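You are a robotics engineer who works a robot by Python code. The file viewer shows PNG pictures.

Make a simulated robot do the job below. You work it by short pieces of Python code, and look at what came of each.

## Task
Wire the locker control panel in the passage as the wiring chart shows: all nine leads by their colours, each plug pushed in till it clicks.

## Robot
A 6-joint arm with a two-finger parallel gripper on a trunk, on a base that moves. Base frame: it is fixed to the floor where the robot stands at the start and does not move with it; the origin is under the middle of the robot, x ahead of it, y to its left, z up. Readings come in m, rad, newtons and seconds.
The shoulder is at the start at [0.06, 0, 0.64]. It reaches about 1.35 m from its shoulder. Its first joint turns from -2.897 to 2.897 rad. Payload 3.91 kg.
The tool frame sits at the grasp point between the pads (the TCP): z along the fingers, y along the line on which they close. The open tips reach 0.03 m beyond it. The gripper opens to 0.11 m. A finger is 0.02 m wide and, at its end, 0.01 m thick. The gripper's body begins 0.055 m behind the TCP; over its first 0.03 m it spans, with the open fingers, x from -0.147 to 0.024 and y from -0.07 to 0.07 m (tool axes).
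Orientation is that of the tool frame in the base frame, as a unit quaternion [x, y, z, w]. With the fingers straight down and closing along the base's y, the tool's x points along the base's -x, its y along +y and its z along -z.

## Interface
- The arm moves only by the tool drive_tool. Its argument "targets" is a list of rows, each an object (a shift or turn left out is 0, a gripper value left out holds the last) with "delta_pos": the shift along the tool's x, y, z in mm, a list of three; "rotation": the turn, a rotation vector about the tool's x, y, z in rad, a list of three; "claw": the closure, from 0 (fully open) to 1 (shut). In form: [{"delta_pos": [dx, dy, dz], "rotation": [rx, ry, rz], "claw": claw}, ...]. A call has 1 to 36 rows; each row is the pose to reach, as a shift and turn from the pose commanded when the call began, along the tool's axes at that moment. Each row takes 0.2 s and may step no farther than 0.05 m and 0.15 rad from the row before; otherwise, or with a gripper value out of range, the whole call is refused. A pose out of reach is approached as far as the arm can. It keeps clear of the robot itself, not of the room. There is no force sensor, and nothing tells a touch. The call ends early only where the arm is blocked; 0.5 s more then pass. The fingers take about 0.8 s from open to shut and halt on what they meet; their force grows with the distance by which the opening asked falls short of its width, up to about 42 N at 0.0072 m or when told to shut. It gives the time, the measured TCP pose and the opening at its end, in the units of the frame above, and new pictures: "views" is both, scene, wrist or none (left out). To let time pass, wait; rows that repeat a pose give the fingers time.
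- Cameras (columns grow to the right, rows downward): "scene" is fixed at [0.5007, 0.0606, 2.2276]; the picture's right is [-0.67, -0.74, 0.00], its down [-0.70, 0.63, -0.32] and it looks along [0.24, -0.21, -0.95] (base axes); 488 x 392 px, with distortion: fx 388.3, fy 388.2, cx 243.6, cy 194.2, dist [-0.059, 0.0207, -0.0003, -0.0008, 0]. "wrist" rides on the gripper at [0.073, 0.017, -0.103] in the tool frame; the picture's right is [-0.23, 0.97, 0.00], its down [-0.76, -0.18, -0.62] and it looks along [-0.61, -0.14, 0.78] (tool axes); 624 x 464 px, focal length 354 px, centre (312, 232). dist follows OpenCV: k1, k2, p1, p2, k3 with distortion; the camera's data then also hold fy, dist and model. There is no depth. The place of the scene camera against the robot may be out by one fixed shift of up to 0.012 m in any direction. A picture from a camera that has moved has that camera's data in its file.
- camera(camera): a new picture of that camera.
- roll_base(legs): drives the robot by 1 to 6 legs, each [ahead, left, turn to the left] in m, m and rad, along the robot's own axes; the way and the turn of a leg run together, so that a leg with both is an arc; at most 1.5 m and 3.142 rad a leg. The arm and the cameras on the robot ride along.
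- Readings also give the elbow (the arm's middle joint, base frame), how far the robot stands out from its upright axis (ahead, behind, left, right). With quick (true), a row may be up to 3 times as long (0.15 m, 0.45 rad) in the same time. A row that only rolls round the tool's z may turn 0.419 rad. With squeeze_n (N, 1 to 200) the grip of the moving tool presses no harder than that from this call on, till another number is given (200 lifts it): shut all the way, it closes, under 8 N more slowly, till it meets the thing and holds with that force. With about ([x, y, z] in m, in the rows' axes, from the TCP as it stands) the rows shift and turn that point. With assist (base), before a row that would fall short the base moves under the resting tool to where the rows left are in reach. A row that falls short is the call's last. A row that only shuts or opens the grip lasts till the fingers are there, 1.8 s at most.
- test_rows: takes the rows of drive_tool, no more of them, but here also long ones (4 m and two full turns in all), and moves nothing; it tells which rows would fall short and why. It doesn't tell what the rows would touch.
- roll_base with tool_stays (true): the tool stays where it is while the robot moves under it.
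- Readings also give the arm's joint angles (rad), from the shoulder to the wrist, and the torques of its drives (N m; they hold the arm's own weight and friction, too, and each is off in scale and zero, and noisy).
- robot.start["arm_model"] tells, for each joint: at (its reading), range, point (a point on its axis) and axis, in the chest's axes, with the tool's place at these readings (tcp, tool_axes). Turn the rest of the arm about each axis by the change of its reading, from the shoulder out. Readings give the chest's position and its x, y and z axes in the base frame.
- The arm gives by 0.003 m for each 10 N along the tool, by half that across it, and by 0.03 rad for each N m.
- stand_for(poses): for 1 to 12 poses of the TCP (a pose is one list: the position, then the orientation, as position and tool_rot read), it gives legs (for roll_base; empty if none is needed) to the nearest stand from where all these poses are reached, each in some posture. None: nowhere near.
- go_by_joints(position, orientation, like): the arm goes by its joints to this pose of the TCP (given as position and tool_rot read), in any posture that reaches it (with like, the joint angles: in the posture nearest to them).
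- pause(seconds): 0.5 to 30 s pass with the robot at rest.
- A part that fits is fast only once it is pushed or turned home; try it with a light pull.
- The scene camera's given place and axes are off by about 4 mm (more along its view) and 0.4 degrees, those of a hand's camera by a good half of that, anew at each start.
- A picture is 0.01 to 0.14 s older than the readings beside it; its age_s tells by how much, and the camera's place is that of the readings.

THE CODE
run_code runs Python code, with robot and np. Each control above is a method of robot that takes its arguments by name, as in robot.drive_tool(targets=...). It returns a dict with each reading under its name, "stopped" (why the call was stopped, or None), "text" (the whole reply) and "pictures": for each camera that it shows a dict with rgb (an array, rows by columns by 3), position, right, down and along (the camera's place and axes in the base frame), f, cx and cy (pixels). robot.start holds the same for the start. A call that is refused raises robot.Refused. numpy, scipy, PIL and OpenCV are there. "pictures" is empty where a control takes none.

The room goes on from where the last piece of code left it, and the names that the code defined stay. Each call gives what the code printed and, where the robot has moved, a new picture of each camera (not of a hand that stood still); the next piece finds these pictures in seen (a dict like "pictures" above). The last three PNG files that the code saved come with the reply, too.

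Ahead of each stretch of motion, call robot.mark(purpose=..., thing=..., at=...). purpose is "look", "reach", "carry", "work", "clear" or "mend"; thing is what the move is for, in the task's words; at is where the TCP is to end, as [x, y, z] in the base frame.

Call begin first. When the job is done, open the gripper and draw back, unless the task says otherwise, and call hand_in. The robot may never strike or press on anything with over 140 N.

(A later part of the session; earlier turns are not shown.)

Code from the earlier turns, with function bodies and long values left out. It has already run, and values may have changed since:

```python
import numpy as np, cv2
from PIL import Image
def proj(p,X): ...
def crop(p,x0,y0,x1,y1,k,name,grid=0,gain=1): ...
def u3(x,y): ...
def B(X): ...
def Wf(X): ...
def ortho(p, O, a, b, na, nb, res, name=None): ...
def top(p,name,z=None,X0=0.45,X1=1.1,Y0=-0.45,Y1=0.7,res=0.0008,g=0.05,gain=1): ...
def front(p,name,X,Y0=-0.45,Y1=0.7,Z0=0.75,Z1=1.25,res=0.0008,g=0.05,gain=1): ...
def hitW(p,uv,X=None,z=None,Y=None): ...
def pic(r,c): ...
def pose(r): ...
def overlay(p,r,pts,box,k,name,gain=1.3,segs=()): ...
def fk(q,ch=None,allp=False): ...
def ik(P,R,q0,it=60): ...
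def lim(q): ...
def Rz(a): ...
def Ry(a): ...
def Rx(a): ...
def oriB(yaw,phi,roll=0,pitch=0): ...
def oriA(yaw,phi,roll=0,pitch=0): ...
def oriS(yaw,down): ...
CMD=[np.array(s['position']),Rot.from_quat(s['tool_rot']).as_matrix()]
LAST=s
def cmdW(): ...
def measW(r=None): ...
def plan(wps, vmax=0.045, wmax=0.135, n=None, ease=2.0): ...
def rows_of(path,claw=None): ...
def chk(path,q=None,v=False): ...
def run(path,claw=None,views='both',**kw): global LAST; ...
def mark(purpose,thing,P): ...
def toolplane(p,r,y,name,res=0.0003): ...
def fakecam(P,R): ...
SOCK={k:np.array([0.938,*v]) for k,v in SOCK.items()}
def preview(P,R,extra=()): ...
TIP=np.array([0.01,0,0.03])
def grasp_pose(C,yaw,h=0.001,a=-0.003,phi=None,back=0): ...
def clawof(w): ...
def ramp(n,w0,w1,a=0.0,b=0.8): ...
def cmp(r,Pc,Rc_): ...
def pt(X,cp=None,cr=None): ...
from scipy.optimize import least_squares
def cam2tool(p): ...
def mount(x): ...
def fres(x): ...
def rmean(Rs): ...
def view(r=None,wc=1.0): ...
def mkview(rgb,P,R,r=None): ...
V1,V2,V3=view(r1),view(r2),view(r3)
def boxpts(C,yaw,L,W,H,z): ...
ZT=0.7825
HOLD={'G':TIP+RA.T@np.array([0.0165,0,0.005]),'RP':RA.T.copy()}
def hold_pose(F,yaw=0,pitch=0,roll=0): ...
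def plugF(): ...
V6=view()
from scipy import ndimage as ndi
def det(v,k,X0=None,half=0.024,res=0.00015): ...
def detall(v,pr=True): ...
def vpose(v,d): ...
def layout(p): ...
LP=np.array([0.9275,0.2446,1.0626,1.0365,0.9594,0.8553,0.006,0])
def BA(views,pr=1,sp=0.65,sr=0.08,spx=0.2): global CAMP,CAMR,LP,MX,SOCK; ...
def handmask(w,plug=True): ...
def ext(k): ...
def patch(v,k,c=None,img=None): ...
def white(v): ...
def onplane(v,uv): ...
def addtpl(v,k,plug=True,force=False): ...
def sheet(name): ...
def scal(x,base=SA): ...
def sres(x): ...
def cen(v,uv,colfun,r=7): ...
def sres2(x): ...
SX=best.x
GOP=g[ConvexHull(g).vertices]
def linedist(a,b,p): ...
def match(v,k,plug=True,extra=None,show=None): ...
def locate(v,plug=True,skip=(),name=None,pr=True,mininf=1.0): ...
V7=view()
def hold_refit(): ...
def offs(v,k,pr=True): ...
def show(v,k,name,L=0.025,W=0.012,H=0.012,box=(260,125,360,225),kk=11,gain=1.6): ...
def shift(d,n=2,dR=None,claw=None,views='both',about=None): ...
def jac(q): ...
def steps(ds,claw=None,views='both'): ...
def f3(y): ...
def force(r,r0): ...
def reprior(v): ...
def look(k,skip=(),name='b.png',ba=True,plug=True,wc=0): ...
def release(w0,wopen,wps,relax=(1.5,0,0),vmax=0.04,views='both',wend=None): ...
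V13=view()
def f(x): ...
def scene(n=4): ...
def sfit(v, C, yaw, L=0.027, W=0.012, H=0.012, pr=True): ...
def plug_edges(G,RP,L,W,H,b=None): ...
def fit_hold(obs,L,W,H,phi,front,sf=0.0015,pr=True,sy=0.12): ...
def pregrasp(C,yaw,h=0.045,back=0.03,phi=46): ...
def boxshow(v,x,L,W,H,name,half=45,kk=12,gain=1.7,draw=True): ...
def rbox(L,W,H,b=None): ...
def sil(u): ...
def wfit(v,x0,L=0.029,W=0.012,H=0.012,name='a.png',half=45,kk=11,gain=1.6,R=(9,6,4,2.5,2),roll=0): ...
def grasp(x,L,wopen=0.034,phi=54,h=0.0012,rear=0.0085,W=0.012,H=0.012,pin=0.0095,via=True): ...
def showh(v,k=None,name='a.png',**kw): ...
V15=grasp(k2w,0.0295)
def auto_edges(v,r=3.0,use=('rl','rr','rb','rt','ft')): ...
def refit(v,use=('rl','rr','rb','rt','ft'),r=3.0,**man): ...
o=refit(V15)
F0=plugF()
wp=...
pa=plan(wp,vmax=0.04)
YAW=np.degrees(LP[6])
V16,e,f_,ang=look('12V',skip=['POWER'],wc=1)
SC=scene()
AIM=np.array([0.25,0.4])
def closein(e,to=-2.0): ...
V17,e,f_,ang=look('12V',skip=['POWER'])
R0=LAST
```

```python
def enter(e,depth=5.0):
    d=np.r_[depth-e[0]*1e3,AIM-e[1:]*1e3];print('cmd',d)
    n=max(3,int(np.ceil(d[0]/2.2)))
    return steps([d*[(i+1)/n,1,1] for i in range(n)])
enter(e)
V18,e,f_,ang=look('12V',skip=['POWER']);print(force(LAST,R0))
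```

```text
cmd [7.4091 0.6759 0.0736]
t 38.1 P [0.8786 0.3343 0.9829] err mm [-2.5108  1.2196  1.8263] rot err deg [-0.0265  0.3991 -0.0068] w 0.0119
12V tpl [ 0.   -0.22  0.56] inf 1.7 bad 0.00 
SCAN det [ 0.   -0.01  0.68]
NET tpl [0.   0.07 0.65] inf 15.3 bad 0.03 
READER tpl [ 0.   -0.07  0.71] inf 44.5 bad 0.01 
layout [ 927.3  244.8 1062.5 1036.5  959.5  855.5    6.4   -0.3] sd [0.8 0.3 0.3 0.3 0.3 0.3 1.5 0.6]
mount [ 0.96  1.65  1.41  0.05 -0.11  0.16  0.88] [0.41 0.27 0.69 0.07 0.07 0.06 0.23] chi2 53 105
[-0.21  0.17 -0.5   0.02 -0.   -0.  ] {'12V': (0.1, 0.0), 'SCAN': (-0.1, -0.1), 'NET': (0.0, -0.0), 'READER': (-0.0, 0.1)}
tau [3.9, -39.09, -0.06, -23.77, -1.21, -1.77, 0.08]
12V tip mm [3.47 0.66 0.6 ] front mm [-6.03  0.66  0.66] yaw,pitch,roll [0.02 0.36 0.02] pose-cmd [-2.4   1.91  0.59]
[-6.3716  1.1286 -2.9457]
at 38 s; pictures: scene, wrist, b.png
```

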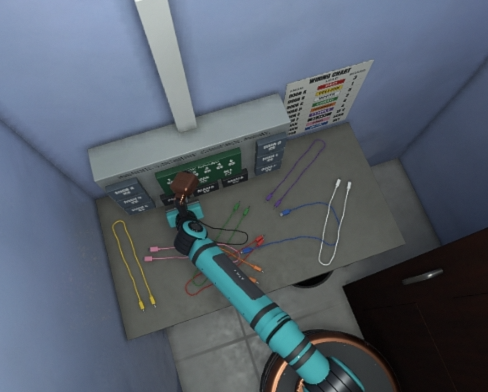

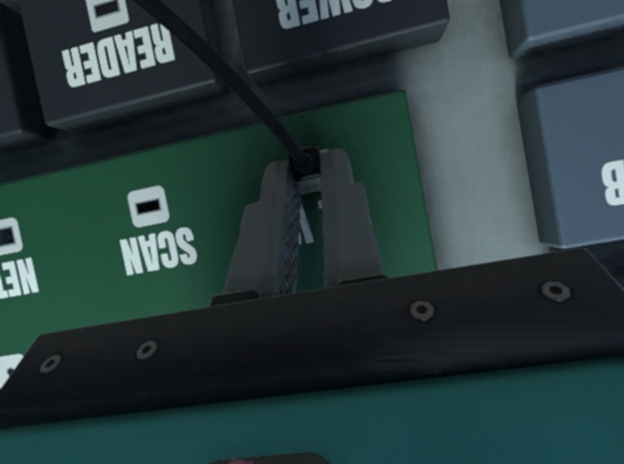

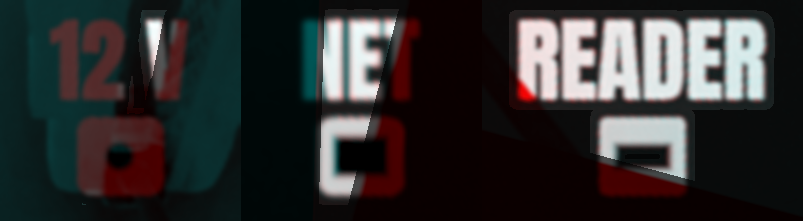

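```python
steps([(1.7,0,0),(3.4,0,0),(5,0,0)])
V19,e,f_,ang=look('12V',skip=['POWER']);print(force(LAST,R0));showh(V19,'12V')
```

```text
t 39.1 P [0.8825 0.3347 0.982 ] err mm [-3.6394  1.5657  0.9263] rot err deg [-0.0265  0.3991 -0.0068] w 0.0119
SCAN det [ 0.   -0.5  -0.12]
NET tpl [ 0.   -0.38 -0.32] inf 7.2 bad 0.03 
READER tpl [ 0.   -0.33  0.13] inf 39.8 bad 0.02 
layout [ 927.3  244.8 1062.5 1036.5  959.5  855.5    6.3   -0.3] sd [0.8 0.3 0.3 0.3 0.3 0.3 1.4 0.6]
mount [ 0.93  1.67  1.41  0.06 -0.1   0.16  0.88] [0.41 0.27 0.69 0.07 0.07 0.06 0.23] chi2 55 111
[-0.27  0.61  0.08 -0.06  0.03  0.02] {'SCAN': (-0.0, -0.0), 'NET': (0.0, 0.1), 'READER': (-0.0, -0.1)}
tau [4.45, -38.01, -0.34, -21.98, -1.03, -1.72, 0.04]
12V tip mm [7.42 0.54 0.51] front mm [-2.08  0.54  0.57] yaw,pitch,roll [ 0.04  0.39 -0.03] pose-cmd [-3.4   1.73  0.51]
[-6.259   1.2793 -1.1331]
at 39 s; pictures: scene, wrist, b.png, a.png
```

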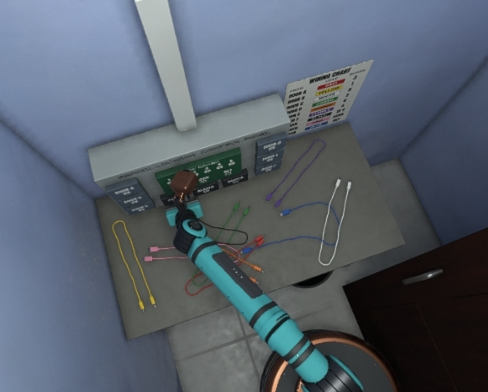

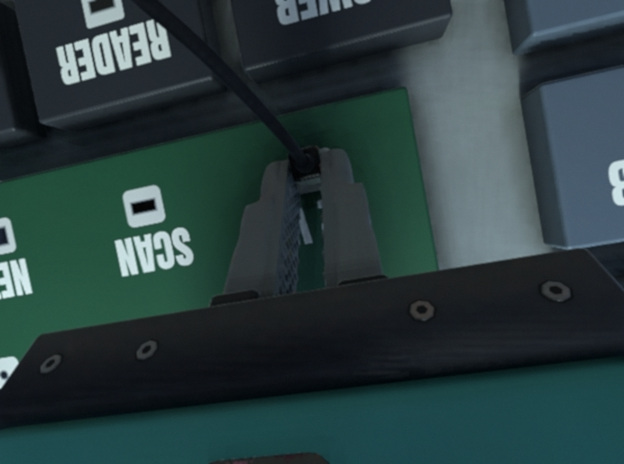

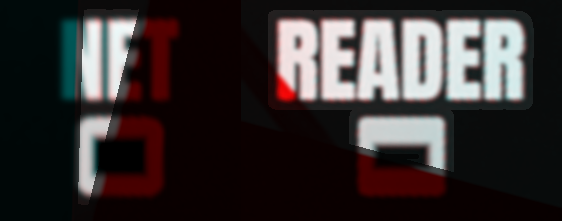

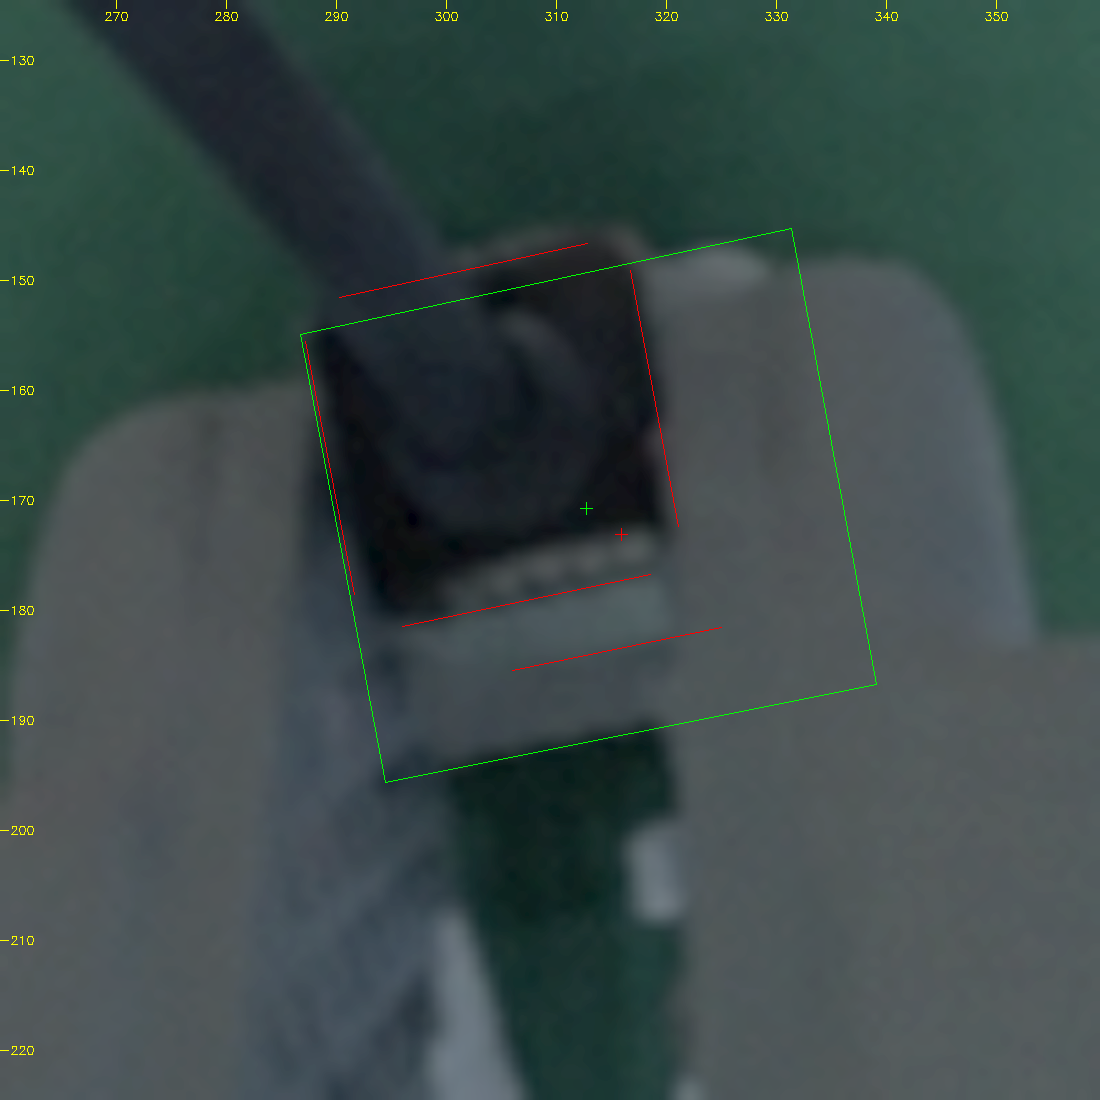

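```python
steps([(2.5,0,0),(5,0,0),(7.5,0,0),(9.5,0,0)])
V20,e,f_,ang=look('12V',skip=['POWER']);print(force(LAST,R0))
```

```text
t 40.2 P [0.8842 0.3338 0.9828] err mm [-11.4398   0.6104   1.7263] rot err deg [-0.2533  0.9791 -0.0704] w 0.0118
SCAN det [ 0.   -0.33  0.27]
NET tpl [ 0.   -0.42  0.24] inf 4.3 bad 0.03 
READER tpl [ 0.   -0.46  0.09] inf 43.0 bad 0.03 
layout [ 927.3  244.8 1062.5 1036.5  959.5  855.5    6.3   -0.3] sd [0.8 0.2 0.3 0.3 0.3 0.3 1.4 0.6]
mount [ 0.95  1.68  1.43  0.06 -0.11  0.16  0.88] [0.41 0.27 0.69 0.07 0.07 0.06 0.23] chi2 56 117
[ 0.13  0.22 -0.22  0.02 -0.02  0.  ] {'SCAN': (-0.0, -0.1), 'NET': (-0.0, 0.0), 'READER': (0.1, 0.0)}
tau [9.24, -32.04, 1.01, -28.81, -2.6, -4.23, 0.33]
12V tip mm [9.54 0.44 0.44] front mm [0.04 0.45 0.6 ] yaw,pitch,roll [-0.06  0.97 -0.16] pose-cmd [-10.57   1.69   0.99]
[-29.9794  -0.4391  -3.0744]
at 40 s; pictures: scene, wrist, b.png
```

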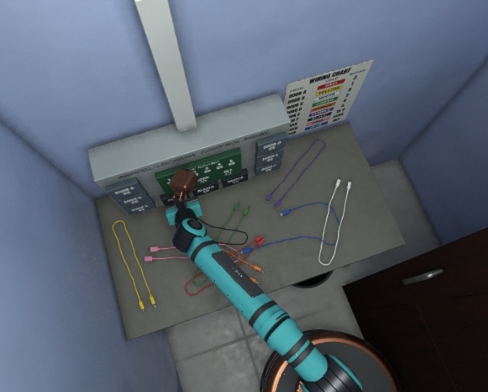

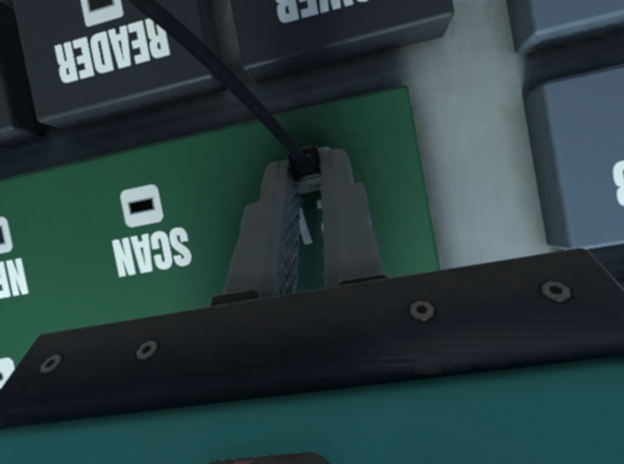

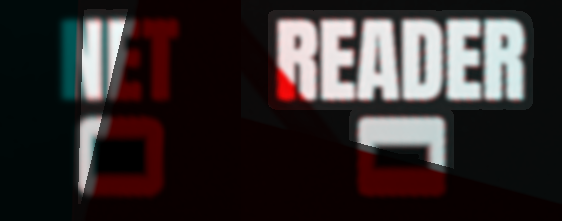

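```python
steps([(-4.5,0,0),(-9,0,0),(-12.3,0,0),(-13.5,0,0)])
V21,e,f_,ang=look('12V',skip=['POWER']);print(force(LAST,R0))
```

```text
t 41.2 P [0.8854 0.3347 0.9809] err mm [ 3.2752  1.6611 -0.1737] rot err deg [ 0.1596 -0.243   0.136 ] w 0.0118
SCAN det [ 0.   -0.51 -0.16]
NET tpl [ 0.   -0.89 -0.3 ] inf 4.5 bad 0.02 
READER tpl [ 0.   -0.39 -0.28] inf 42.5 bad 0.02 
layout [ 927.3  244.7 1062.5 1036.5  959.5  855.5    6.1   -0.2] sd [0.8 0.2 0.3 0.3 0.3 0.3 1.4 0.6]
mount [ 0.92  1.67  1.43  0.06 -0.1   0.16  0.87] [0.4  0.27 0.69 0.07 0.06 0.06 0.23] chi2 58 123
[ 0.22  0.28  0.06 -0.05  0.03  0.06] {'SCAN': (-0.0, -0.0), 'NET': (0.1, 0.1), 'READER': (-0.0, -0.0)}
tau [1.6, -38.75, 0.11, -19.24, -0.09, -0.18, -0.15]
12V tip mm [9.6  0.37 0.54] front mm [0.1  0.33 0.51] yaw,pitch,roll [ 0.21 -0.19  0.1 ] pose-cmd [2.56 1.34 0.04]
[4.7773 1.6534 0.9147]
at 41 s; pictures: scene, wrist, b.png
```

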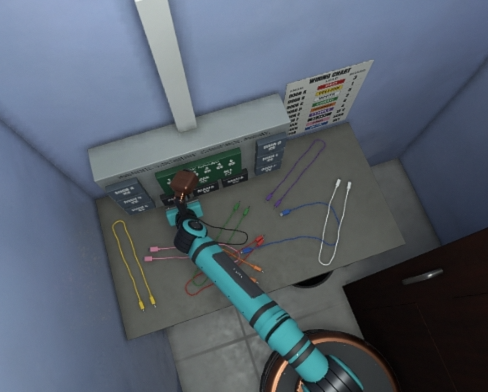

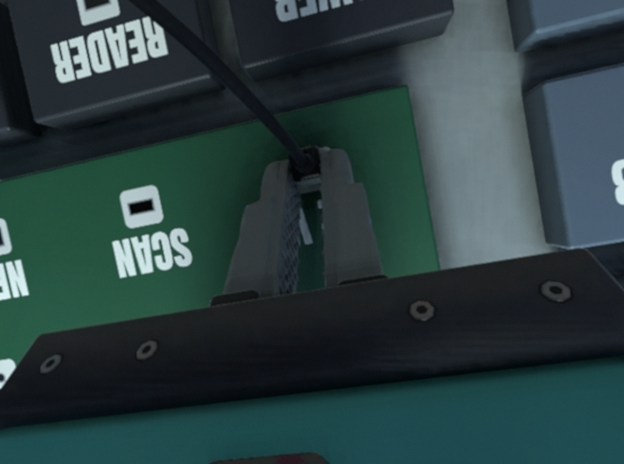

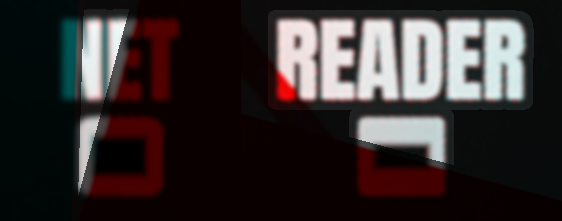

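```python
BASE=[V1,V2,V6,V7,V13,V16,V17]
for v in (V16,): addtpl(v,'SCAN');addtpl(v,'NET')
SC=scene()
b1=sfit(SC,[0.773,-0.022],92,W=0.016);b2=sfit(SC,[0.68,0.165],88,W=0.016)
Pc,Rc_=cmdW()
P,R=pregrasp(b1[:2],b1[2],h=0.05,back=0.035,phi=44)
wps=[(Pc+[-0.035,0,0.025],Rc_),(np.array([0.79,0.2,1.02]),oriA(30,42)),(np.array([0.775,0.0,0.95]),oriA(75,42)),(P,R)]
sv=plan(wps);chk(sv);print(robot.test_rows(targets=rows_of(sv))['text'])
```

```text
scene fit [ 0.7737 -0.0229 94.0975]
scene fit [ 0.6799  0.167  93.4897]
rows 16 min margin 0.474 max dq 0.41 end [ 0.7294  0.3542  0.      1.6178  0.6984  1.533  -2.1215]
every row is in reach
at 41 s; pictures: scene, wrist
```

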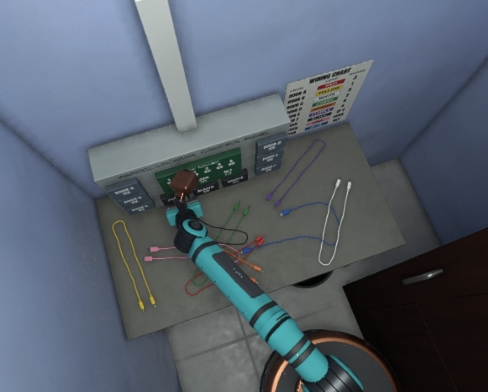

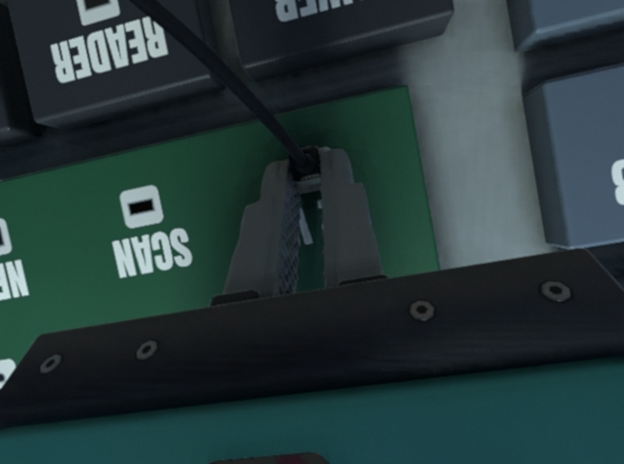

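```python
SAc=scal(SX)
print([hitW(SAc,u3(*q),X=1.06) for q in [(283,590),(150,478),(0,357)]])
print([hitW(SAc,u3(*q),z=ZT) for q in [(385,1018),(1214,731),(1046,367),(288,598)]])
def boxc(x,y,z,n=3): return np.stack(np.meshgrid(np.linspace(*x,n),np.linspace(*y,n*2+1),np.linspace(*z,n)),-1).reshape(-1,3)
gc=GOP.mean(0);GP=GOP-0.003*(GOP-gc)/np.linalg.norm(GOP-gc,axis=1)[:,None]
th=np.linspace(0,2*np.pi,12,endpoint=False)
HAND={'gopro':GP,'bracket':boxc((-0.1,-0.02),(-0.03,0.015),(-0.145,-0.115)),'body':np.r_[boxc((-0.033,0.024),(-0.07,0.07),(-0.105,-0.055))],
 'cam':np.array([[x,y,z] for x,z in[(0.083,-0.096),(0.095,-0.114),(0.077,-0.132),(0.064,-0.11)] for y in(0.003,0.035)]),
 'neck':np.array([[0.038*np.cos(a),0.038*np.sin(a),z] for a in th for z in(-0.11,-0.17)])}
sph=np.random.RandomState(0).randn(60,3);sph/=np.linalg.norm(sph,axis=1)[:,None]
HAND['wrist']=sph*0.06+[0,0,-0.205]
DONE=['POWER','12V']
def sdbox(X,lo,hi):
    d=np.maximum(np.array(lo)-X,X-np.array(hi));return np.linalg.norm(np.maximum(d,0),axis=1)+np.minimum(d.max(1),0)
YL=0.685
def obst(skip=()):
    O={'table':([0.51,-0.42,0.74],[1.06,0.67,ZT]),'box':([0.955,-0.068,0.7],[1.1,0.558,1.165]),'board':([0.927,0.08,0.83],[1,0.41,1.1]),'doorsL':([0.925,0.44,0.845],[1,0.54,1.112]),'doorsR':([0.928,-0.05,0.845],[1,0.05,1.112]),
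       'wall':([1.06,-2,0],[2,2,3]),'left':([-2,YL,0],[2,2,3]),'duct':([1.02,0.21,1.1],[1.1,0.28,3]),'cabinet':([-1,-2,0],[0.46,-0.30,3])}
    for k in DONE:
        if k not in skip: O['plug '+k]=(SOCK[k]-[0.042,0.008,0.007],SOCK[k]+[0,0.008,0.007])
    return O
def clear(path,qs=None,w=0.034,thr=0.03,skip=()):
    res={};O=obst(skip)
    H=dict(HAND);H['fingers']=np.array([[x,sg*(w/2+y),z] for sg in(-1,1) for x in(-.01,.01) for y,z in((0,.03),(.008,.03),(.011,.02),(.011,0.005),(0,0),(.016,0),(0,-.03),(.018,-.04))])
    for i,(P,R) in enumerate(path):
        parts={k:P+a@R.T for k,a in H.items()}
        if qs is not None:
            _,_,pts,_=fk(qs[i+1],allp=True);a,b=Wf(pts[4]),Wf(pts[5]);u=(b-a)/np.linalg.norm(b-a);a=b-0.55*u
            parts['forearm']=np.concatenate([a+t*(b-a)+sph[:30]*0.055 for t in np.linspace(0,0.9,8)])
            for k in('gopro','cam','body'):
                X=parts[k];t=np.clip((X-a)@u,0,0.55);d=(np.linalg.norm(X-a-t[:,None]*u,axis=1)-0.05).min()
                if d<res.get((k,'forearm'),(9,))[0]: res[(k,'forearm')]=(d,i)
        for k,X in parts.items():
            for n,(lo,hi) in O.items():
                d=sdbox(X,lo,hi).min()
                if d<res.get((k,n),(9,))[0]: res[(k,n)]=(d,i)
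    out=sorted([(round(d*1e3,1),k[0],k[1],i) for k,(d,i) in res.items() if d<thr]);print('clear',out)
    return out
qs=chk(sv);clear(sv,qs,skip=['12V'])
```

```text
[array([1.06  , 0.6645, 0.8026]), array([1.06  , 0.6675, 1.1638]), array([1.06  , 0.674 , 1.4104])]
[array([0.509 , 0.6614, 0.7825]), array([ 0.5156, -0.4116,  0.7825]), array([ 1.0606, -0.4118,  0.7825]), array([1.0559, 0.666 , 0.7825])]
rows 16 min margin 0.474 max dq 0.41 end [ 0.7294  0.3542  0.      1.6178  0.6984  1.533  -2.1215]
clear [(21.9, 'fingers', 'board', 0)]
at 41 s; pictures: none, as the robot has not moved
```

```python
YL=0.665
def release(wopen,wps,relax=(2.5,0,0),vmax=0.04,wmax=0.135,views='both',wend=None,thing='',nxt=None,split=None,skip=(),dry=False):
    Pc,Rc_=cmdW();Rn=Rz(np.degrees(LP[6]));P1=Pc+Rn@(np.array(relax)*1e-3)
    sv=[c.copy() for c in CMD];CMD[0]=B(P1)
    pa=plan(wps,vmax=vmax,wmax=wmax);CMD[0],CMD[1]=sv
    pa=[(P1,Rc_),(P1,Rc_)]+pa
    qs=chk(pa);cl_=clear(pa,qs,w=wopen,skip=skip)
    if dry: return pa
    assert not cl_ or cl_[0][0]>1,'too close'
    cl=[clawof(wopen)]*len(pa)
    if wend is not None:
        n=len(pa);cl=cl[:n//2]+ramp(n-n//2,wopen,wend)
    return run(pa,cl,views=views)
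mark('reach','blue lead, first plug',grasp_pose(b1[:2],b1[2])[0])
r=release(0.034,wps,wend=0.04,skip=['12V'])
V22=view();boxshow(V22,b1,0.028,0.016,0.013,'a.png',draw=False)
crop(V22,100,90,300,230,6,'b.png',10,gain=1.4)
```

```text
rows 19 min margin 0.474 max dq 0.40 end [ 0.7294  0.3542  0.      1.6178  0.6984  1.533  -2.1215]
clear [(12.0, 'fingers', 'board', 0), (19.3, 'gopro', 'board', 0)]
t 45.5 P [ 0.7775 -0.0766  0.8593] err mm [ 0.1075 -2.1826 -1.7268] rot err deg [ 0.224  -0.1547 -0.0444] w 0.0395
at 45 s; pictures: scene, wrist, a.png, b.png
```

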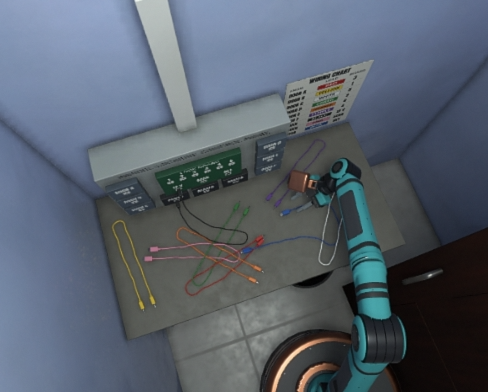

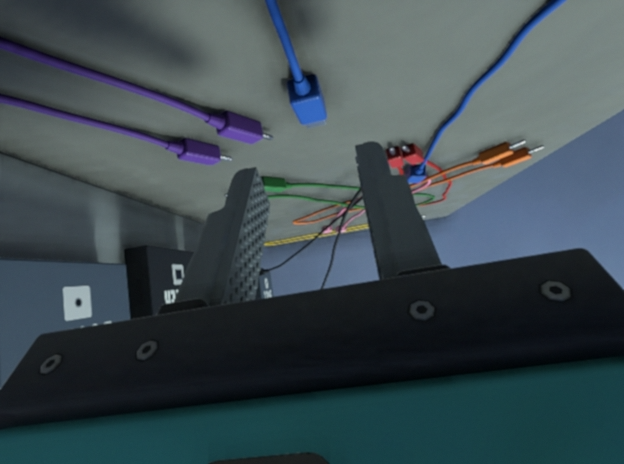

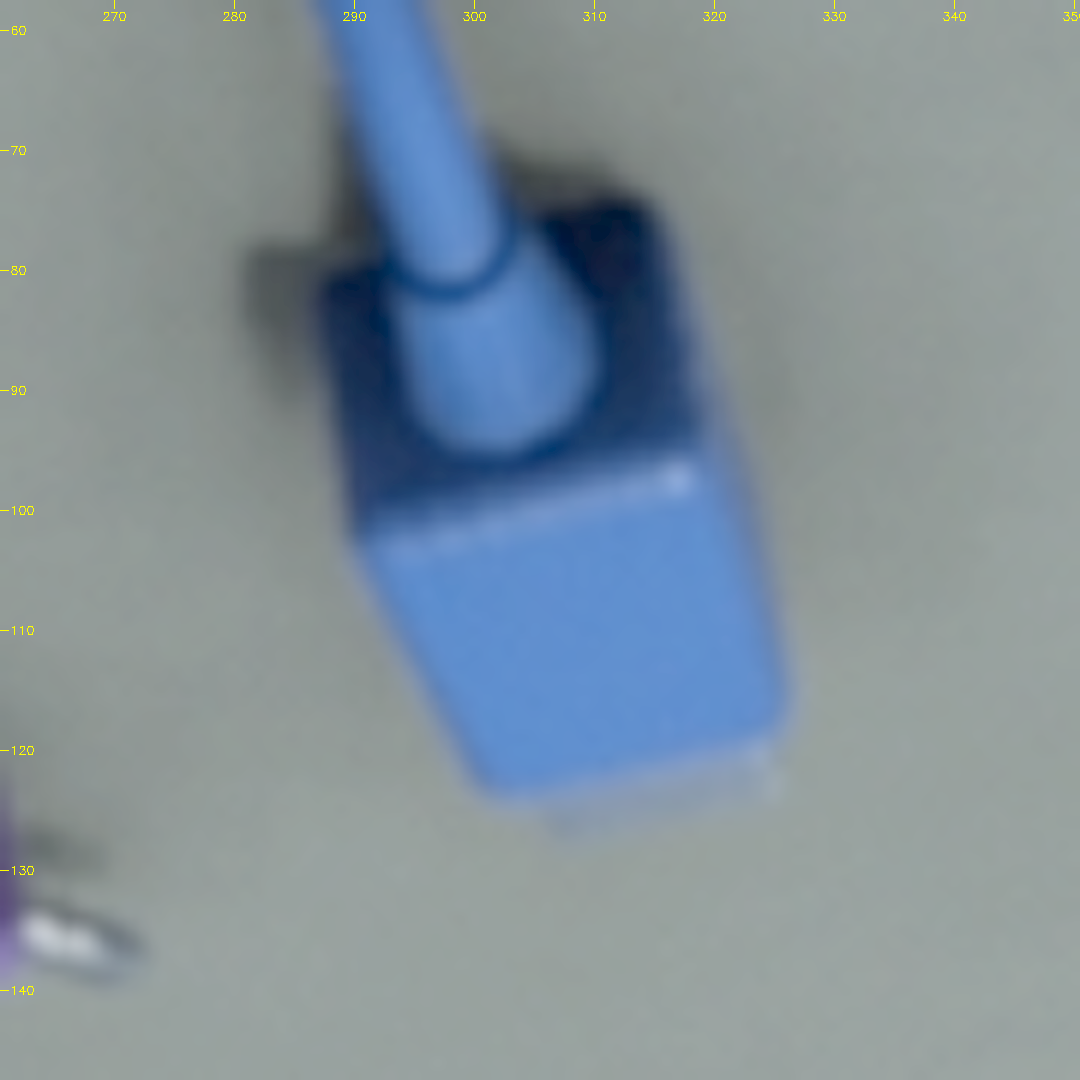

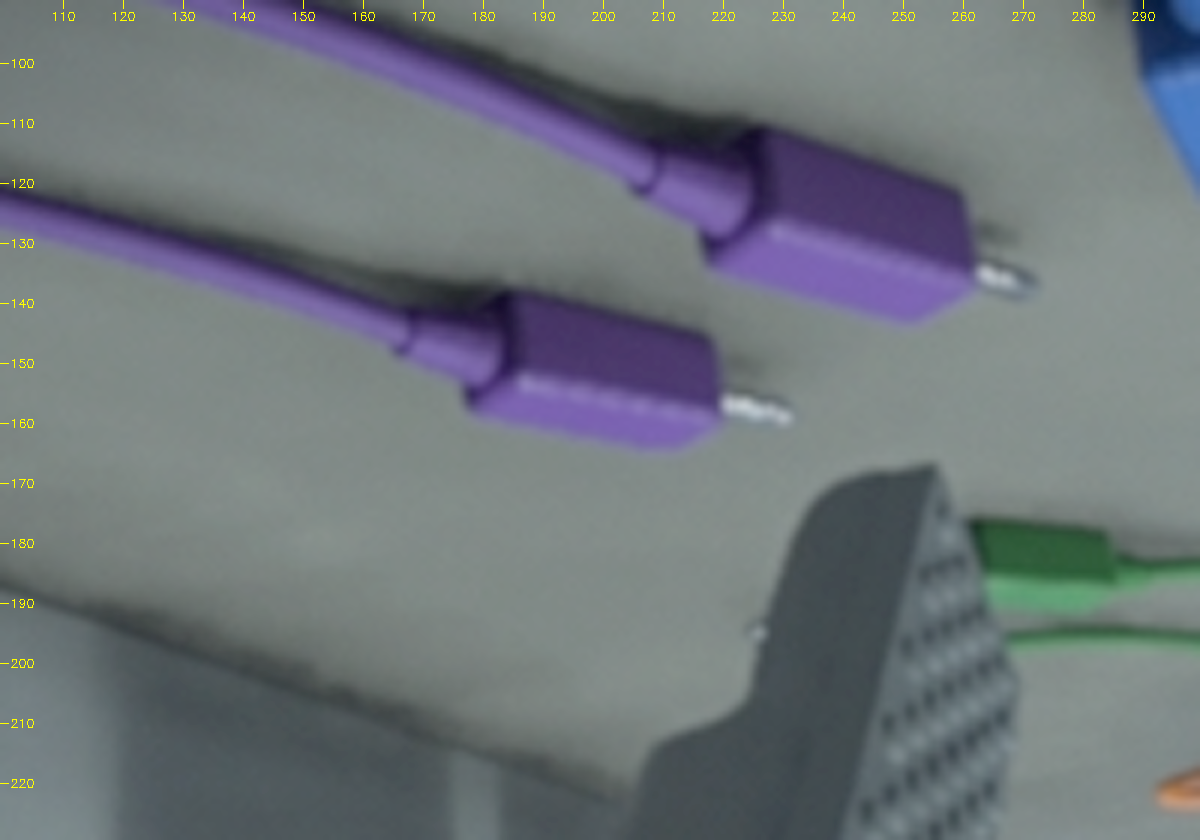

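```python
def wfit(v,x0,L=0.029,W=0.012,H=0.012,name='a.png',half=45,kk=11,gain=1.6,R=(9,6,4,2.5,2,2),roll=0,dims=(0.01,0.01,0.01),sp=0.8,sz=0.35,hm=None):
    img=cv2.GaussianBlur(v['rgb'].astype(np.float32),(0,0),0.6)
    if hm is None: hm=handmask(v['r']['width'],False) if v.get('r') else np.zeros(img.shape[:2])
    D0=np.array([L,W,H])*1e3
    def pts(x):
        V=rbox(*(x[5:8]*1e-3));Rm=Rz(x[2])@Ry(x[4])@Rx(roll);return proj(v,B(np.array([x[0]*1e-3,x[1]*1e-3,ZT+x[7]/2e3+x[3]*1e-3])+V@Rm.T))
    x=np.r_[x0[0]*1e3,x0[1]*1e3,x0[2],0,0.,D0]
    smp=lambda p:np.stack([ndi.map_coordinates(img[...,c],[p[...,1],p[...,0]],order=1,mode='nearest') for c in range(3)],-1)
    def samples(x):
        poly,_=sil(pts(x));S=[];N=[]
        for a,b in zip(poly,np.roll(poly,-1,0)):
            l=np.linalg.norm(b-a)
            if l<4: continue
            t=(b-a)/l
            for q in np.arange(1,l-0.5,1.2): S.append(a+q*t);N.append([t[1],-t[0]])
        return np.array(S),np.array(N)
    S,N=samples(x);best=(-1,0)
    for du in np.arange(-R[0],R[0]+.1,1):
        for dv in np.arange(-R[0],R[0]+.1,1):
            p=S+[du,dv];sc=np.sqrt(np.linalg.norm(smp(p+N)-smp(p-N),axis=1)).mean()
            if sc>best[0]: best=(sc,np.array([du,dv]))
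    c=hitW(v,proj(v,B([x0[0],x0[1],ZT+H/2]))+best[1],z=ZT+H/2);x[:2]=c[:2]*1e3
    for r in R[1:]:
        S,N=samples(x);ts=np.arange(-r,r+.01,0.2)
        p=S[:,None]+ts[None,:,None]*N[:,None]
        g=np.linalg.norm(smp(p+0.7*N[:,None])-smp(p-0.7*N[:,None]),axis=2)*np.exp(-(ts/r)**2/2)
        E=p[np.arange(len(S)),g.argmax(1)];gm=g.max(1)
        ok=(gm>5)&(hm[np.clip(E[:,1].astype(int),0,463),np.clip(E[:,0].astype(int),0,623)]==0);E=E[ok]
        def f(x):
            _,eq=sil(pts(x));return np.r_[(E@eq[:,:2].T+eq[:,2]).max(1)/1.5,x[3]/sz,x[4]/sp,(x[5:]-D0)/np.array(dims)]
        o=least_squares(f,x,loss='soft_l1',f_scale=0.5,x_scale=1);x=o.x
    print('wrist fit',np.round(x,1),'rms %.2f'%(1.5*np.sqrt(np.median(o.fun[:-5]**2))),len(E),'shift mm',np.round(x[:2]-1e3*np.array(x0[:2]),1))
    c0=pts(x).mean(0);x0_,y0=int(np.clip(c0[0]-half,0,624-2*half)),int(np.clip(c0[1]-half,0,464-2*half))
    c=cv2.resize(v['rgb'][y0:y0+2*half,x0_:x0_+2*half],None,fx=kk,fy=kk,interpolation=cv2.INTER_CUBIC);c=(255*(c/255.)**(1/gain)).astype(np.uint8)
    f=lambda u:np.round((np.array(u)-[x0_,y0]+.5)*kk).astype(np.int32)
    cv2.polylines(c,[f(sil(pts(x))[0])],True,(255,0,0),1)
    for e in E: cv2.circle(c,tuple(map(int,f(e))),2,(0,255,255),-1)
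    Image.fromarray(c).save(name)
    return np.r_[x[0]*1e-3,x[1]*1e-3,x[2],ZT+x[3]*1e-3,x[5:]*1e-3]
b1w=wfit(V22,b1,0.027,0.015,0.013,dims=(4,4,4),sp=0.2,sz=0.1)
pu1=sfit(SC,[0.852,0.018],122);pu2=sfit(SC,[0.817,-0.005],122)
pu1w=wfit(V22,pu1,0.027,0.012,0.012,name='b.png',dims=(4,4,4),sp=0.2,sz=0.1,kk=8)
pu2w=wfit(V22,pu2,0.027,0.012,0.012,name='c.png',dims=(4,4,4),sp=0.2,sz=0.1,kk=8)
for x,uv in ((pu1w,(232,159)),(pu2w,(272.5,137))):
    print([proj(V22,B(np.array([x[0],x[1],ZT+x[6]/2])+Rz(x[2])[:,0]*(x[4]/2+l))) for l in(0.012,0.014,0.016)],uv)
x=b1w
print([proj(V22,B(np.array([x[0],x[1],ZT+x[6]/2+0.004])+Rz(x[2])[:,0]*(x[4]/2+l))) for l in(0.010,0.012,0.014,0.016)],(316,126))
```

```text
wrist fit [772.9 -23.2  95.   -0.   -0.   26.8  14.9  12.2] rms 0.19 99 shift mm [-0.8 -0.3]
scene fit [  0.852    0.0177 122.3759]
scene fit [  0.8168  -0.0057 124.6225]
wrist fit [848.9  11.6 123.6   0.    0.   28.7   8.3  12.8] rms 0.20 89 shift mm [-3.1 -6.1]
wrist fit [816.  -10.1 123.5   0.   -0.   30.5  11.1  11.5] rms 0.20 99 shift mm [-0.8 -4.4]
[array([230.7482, 158.2528]), array([233.0129, 158.7356]), array([235.2496, 159.2124])] (232, 159)
[array([270.3558, 137.0149]), array([272.577 , 137.6935]), array([274.768 , 138.3628])] (272.5, 137)
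[array([315.992 , 126.3915]), array([316.5592, 127.7126]), array([317.1161, 129.0097]), array([317.6629, 130.2835])] (316, 126)
at 45 s; pictures: a.png, b.png, c.png
```

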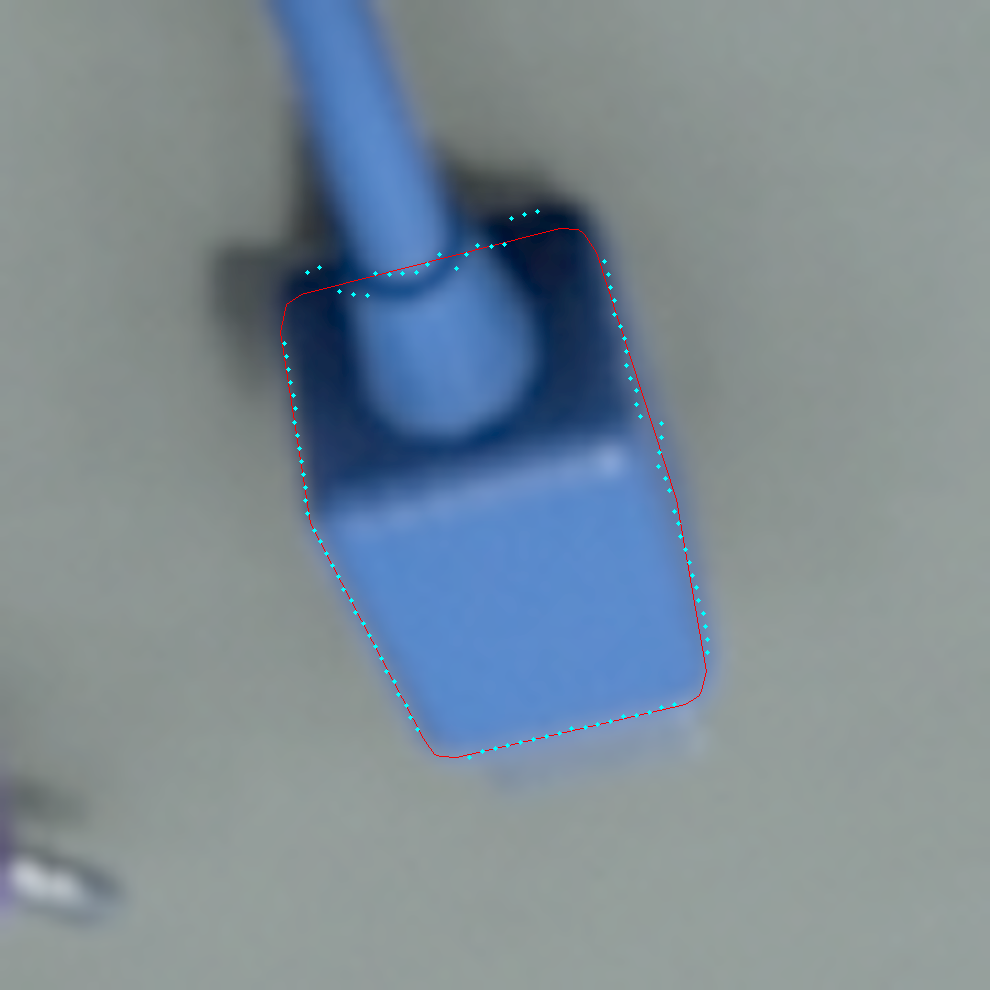

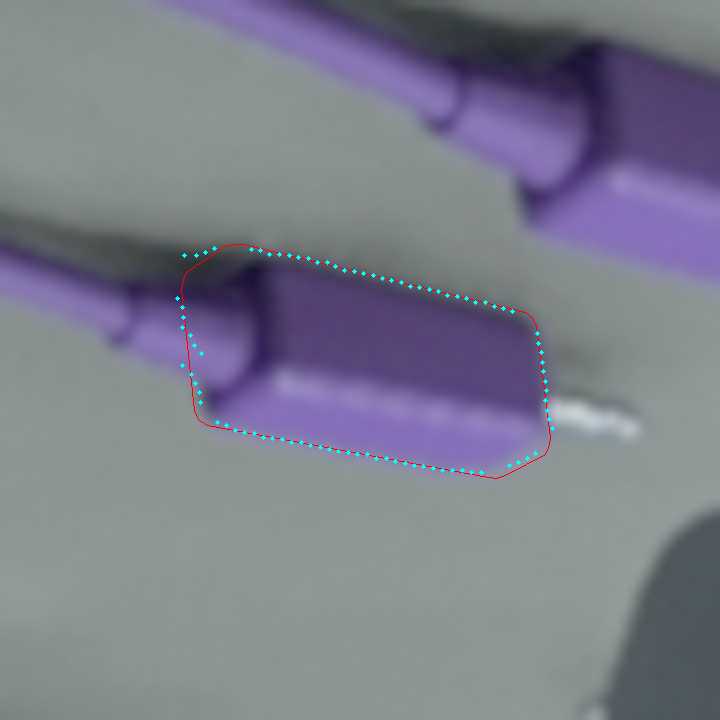

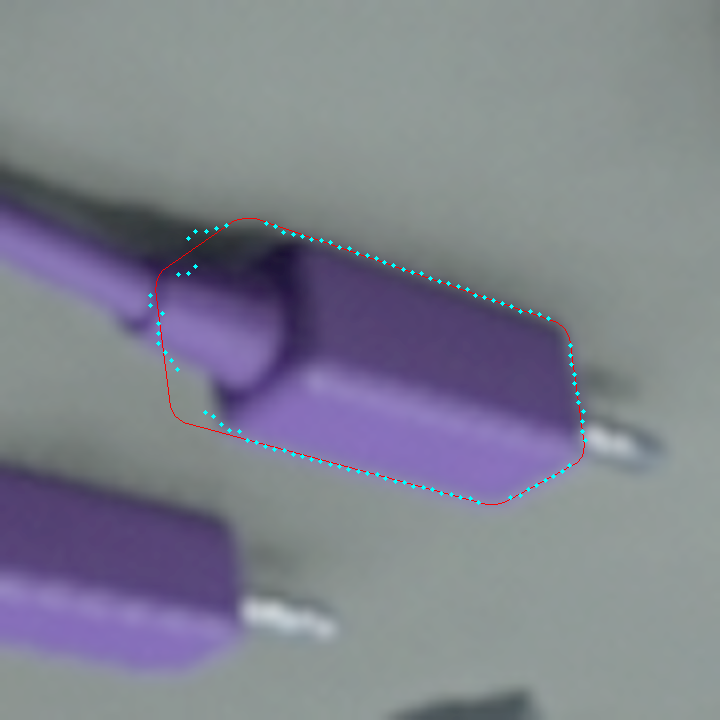

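```python
CK=dict(rb0=(-1,-1,0),rb1=(-1,1,0),rt0=(-1,-1,1),rt1=(-1,1,1),ft0=(1,-1,1),ft1=(1,1,1),fb0=(1,-1,0),fb1=(1,1,0))
def cfit(v,x0,obs,D=(0.027,0.012,0.012),sd=(0.01,0.01,0.01),sp=0.5,sz=0.3):
    D=np.array(D)*1e3
    def f(x):
        Rm=Rz(x[2])@Ry(x[4]);c=np.array([x[0],x[1],ZT*1e3+x[3]+x[7]/2])
        return np.concatenate([(proj(v,B((c+Rm@((np.array(CK[k])-[0,0,.5])*x[5:8]*[.5,.5,1]))*1e-3))-uv)/0.5 for k,uv in obs.items()]+[[x[3]/sz,x[4]/sp],(x[5:]-D)/sd])
    o=least_squares(f,np.r_[x0[0]*1e3,x0[1]*1e3,x0[2],0,0,D]);x=o.x
    print('corner fit',np.round(x,1),'max res %.1f'%(0.5*np.abs(o.fun[:-5]).max()),'shift mm',np.round(x[:2]-1e3*np.array(x0[:2]),1))
    return np.r_[x[0]*1e-3,x[1]*1e-3,x[2],ZT+x[3]*1e-3,x[5:]*1e-3]
pu2w=cfit(V22,pu2,dict(rb1=(227.5,110.3),rt1=(229.3,128),rt0=(216.8,133.5),fb1=(259.5,121.3),ft1=(263,138.5),ft0=(251.5,144)),sd=(5,5,5))
pu1w=cfit(V22,pu1,dict(rb1=(185,137.5),rt1=(186.3,153.3),rt0=(177,157.5),fb1=(218.3,145.5),ft1=(220.7,160.7),ft0=(211,165)),sd=(5,5,5))
b1w=cfit(V22,b1,dict(rb0=(286.3,79.5),rb1=(315.3,73.2),rt0=(290,103.3),rt1=(319.7,96.8),ft0=(300.5,125),ft1=(326.5,118.7)),sd=(5,5,5))
for x,uv in ((pu1w,(232,159)),(pu2w,(272.5,137))):
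    print([proj(V22,B(np.array([x[0],x[1],ZT+x[6]/2])+Rz(x[2])[:,0]*(x[4]/2+l))) for l in(0.012,0.014,0.016)],uv)
x=b1w
print([proj(V22,B(np.array([x[0],x[1],ZT+x[6]/2+0.004])+Rz(x[2])[:,0]*(x[4]/2+l))) for l in(0.010,0.012,0.014,0.016)],(316,126))
crop(V22,370,125,460,195,12,'a.png',10,gain=1.4)
crop(SC,235,195,300,265,16,'b.png',10,gain=1.3)
```

```text
corner fit [815.1  -7.  121.4  -0.    0.2  25.9  10.1  10.5] max res 0.8 shift mm [-1.7 -1.3]
corner fit [850.   15.4 121.   -0.    0.1  26.2   9.9  10.4] max res 0.6 shift mm [-2.  -2.3]
corner fit [772.7 -25.   94.1   0.    0.   25.9  14.9  12.6] max res 0.5 shift mm [-1. -2.]
[array([228.3595, 158.8797]), array([230.5251, 159.3927]), array([232.6634, 159.8993])] (232, 159)
[array([269.0555, 137.6607]), array([271.1868, 138.3711]), array([273.2885, 139.0716])] (272.5, 137)
[array([315.4865, 125.2274]), array([316.0136, 126.5843]), array([316.531 , 127.9163]), array([317.0389, 129.2239])] (316, 126)
at 45 s; pictures: a.png, b.png
```

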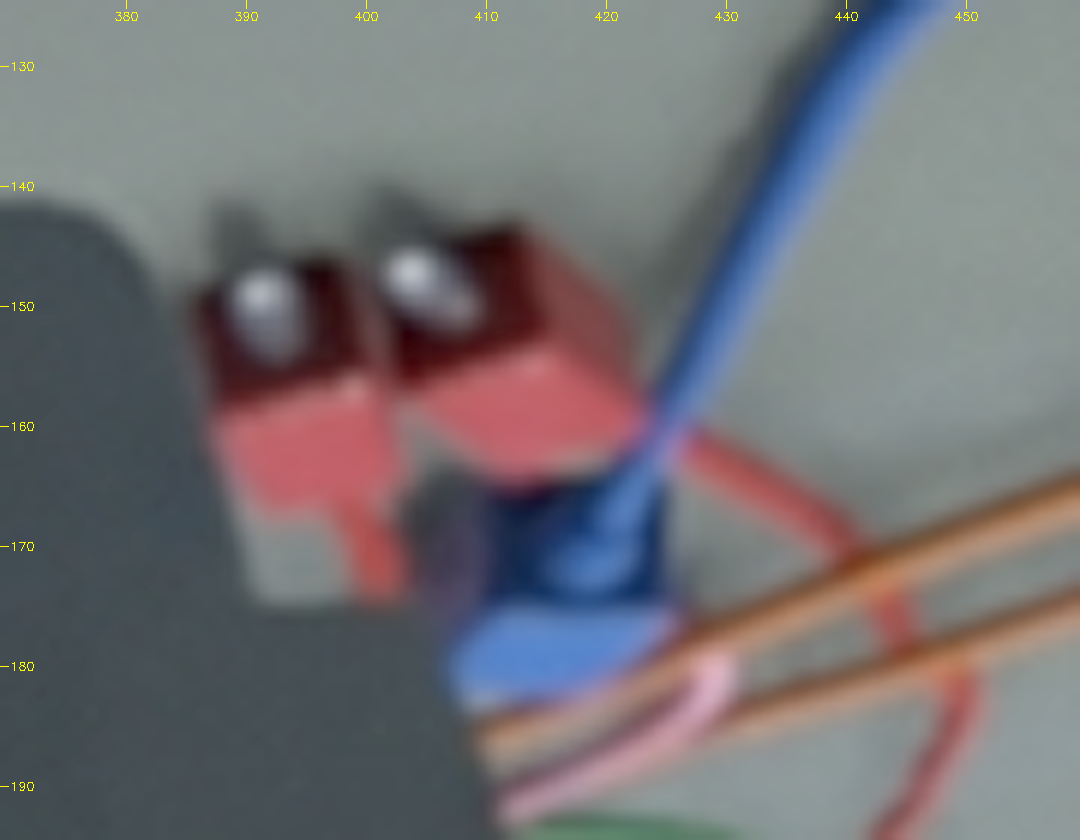

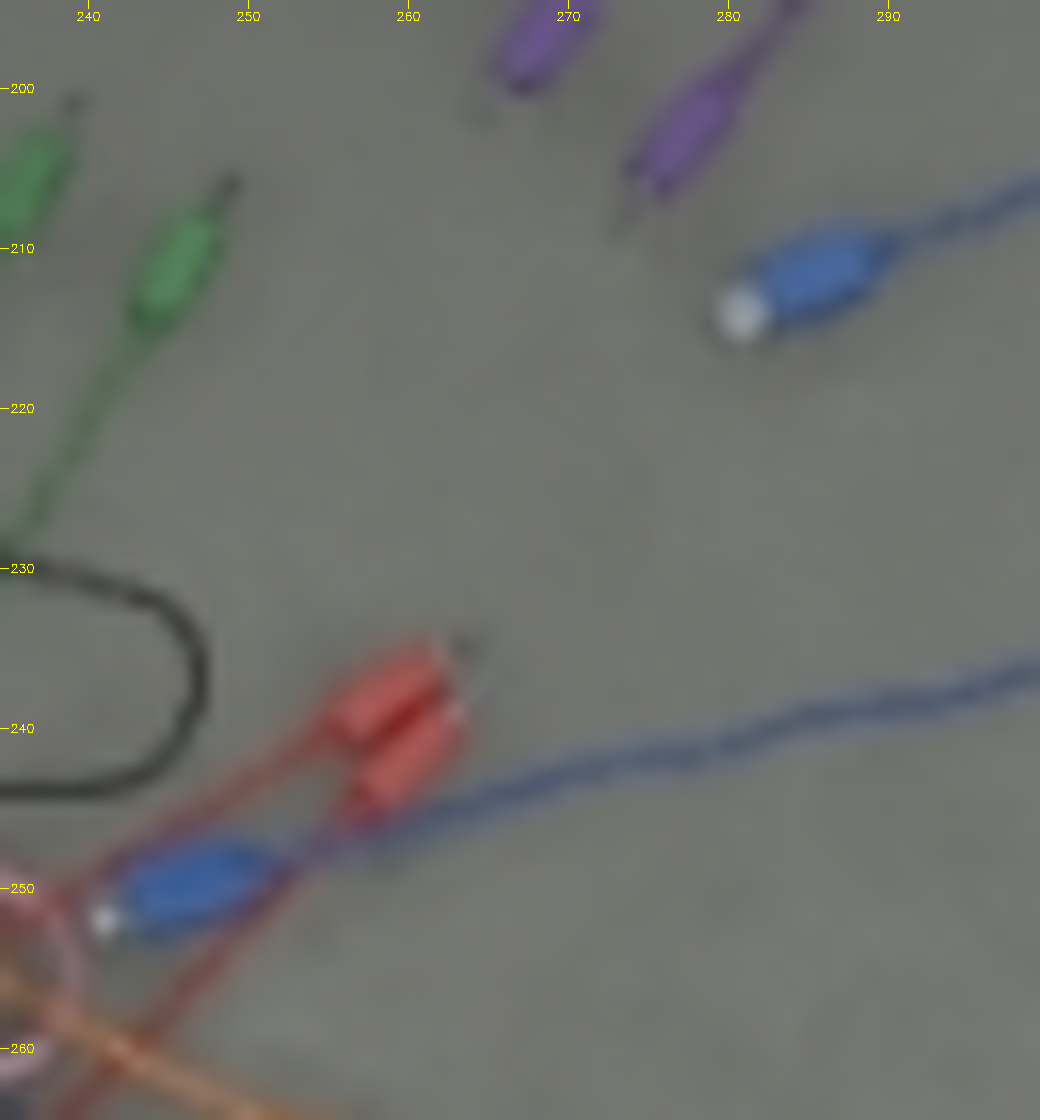

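```python
def grasp(x,W=0.012,H=0.012,pin=0.0095,wopen=0.034,phi=54,h=0.0012,rear=0.0085,via=True,L=0.0295,dry=False,hv=0.016):
    a=-0.013+rear
    P,R=grasp_pose(x[:2],x[2],h=h,a=a,phi=phi)
    Pm,Rm=grasp_pose(x[:2],x[2],h=hv,a=a,back=0.004,phi=phi-1.5)
    pa=plan(([(Pm,Rm)] if via else [])+[(P,R)],vmax=0.022,wmax=0.08);qs=chk(pa);clear(pa,qs,w=wopen,thr=0.02)
    if dry: return pa
    r=run(pa+[pa[-1]],[clawof(wopen)]*len(pa)+[1.0])
    R0=oriA(0,phi).T
    HOLD.update(G=TIP+R0@[L-rear,0,H/2-h],RP=R0,pin=pin,phi=phi,L=L,W=W,H=H,front=L-rear)
    print(LAST['joint torques'])
    return view()
V23=grasp(b1w,W=0.015,H=0.013,pin=0.011,wopen=0.034,phi=54.5)
o=refit(V23);showh(V23)
```

```text
rows 5 min margin 0.463 max dq 0.06 end [ 0.7275  0.4018  0.      1.7032  0.8542  1.5401 -2.219 ]
clear [(1.2, 'fingers', 'table', 4), (14.9, 'cam', 'table', 4)]
t 47.3 P [ 0.7761 -0.0484  0.8092] err mm [ 1.7784 -0.3937 -0.0622] rot err deg [ 0.1106 -0.0309 -0.1706] w 0.0148
[1.43, -42.79, 0.82, -17.88, 1.06, 0.45, 0.16]
weak rr 39.116695 2.9000000000000057
hold front,y,up,pitch [23.1293  0.0228  5.277  -1.801 ] [0.958  0.1133 0.1474 0.3225] res [-0.2 -0.3  0.4  0.4 -0.2 -0.2  0.   0. ]
at 47 s; pictures: scene, wrist, a.png
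```

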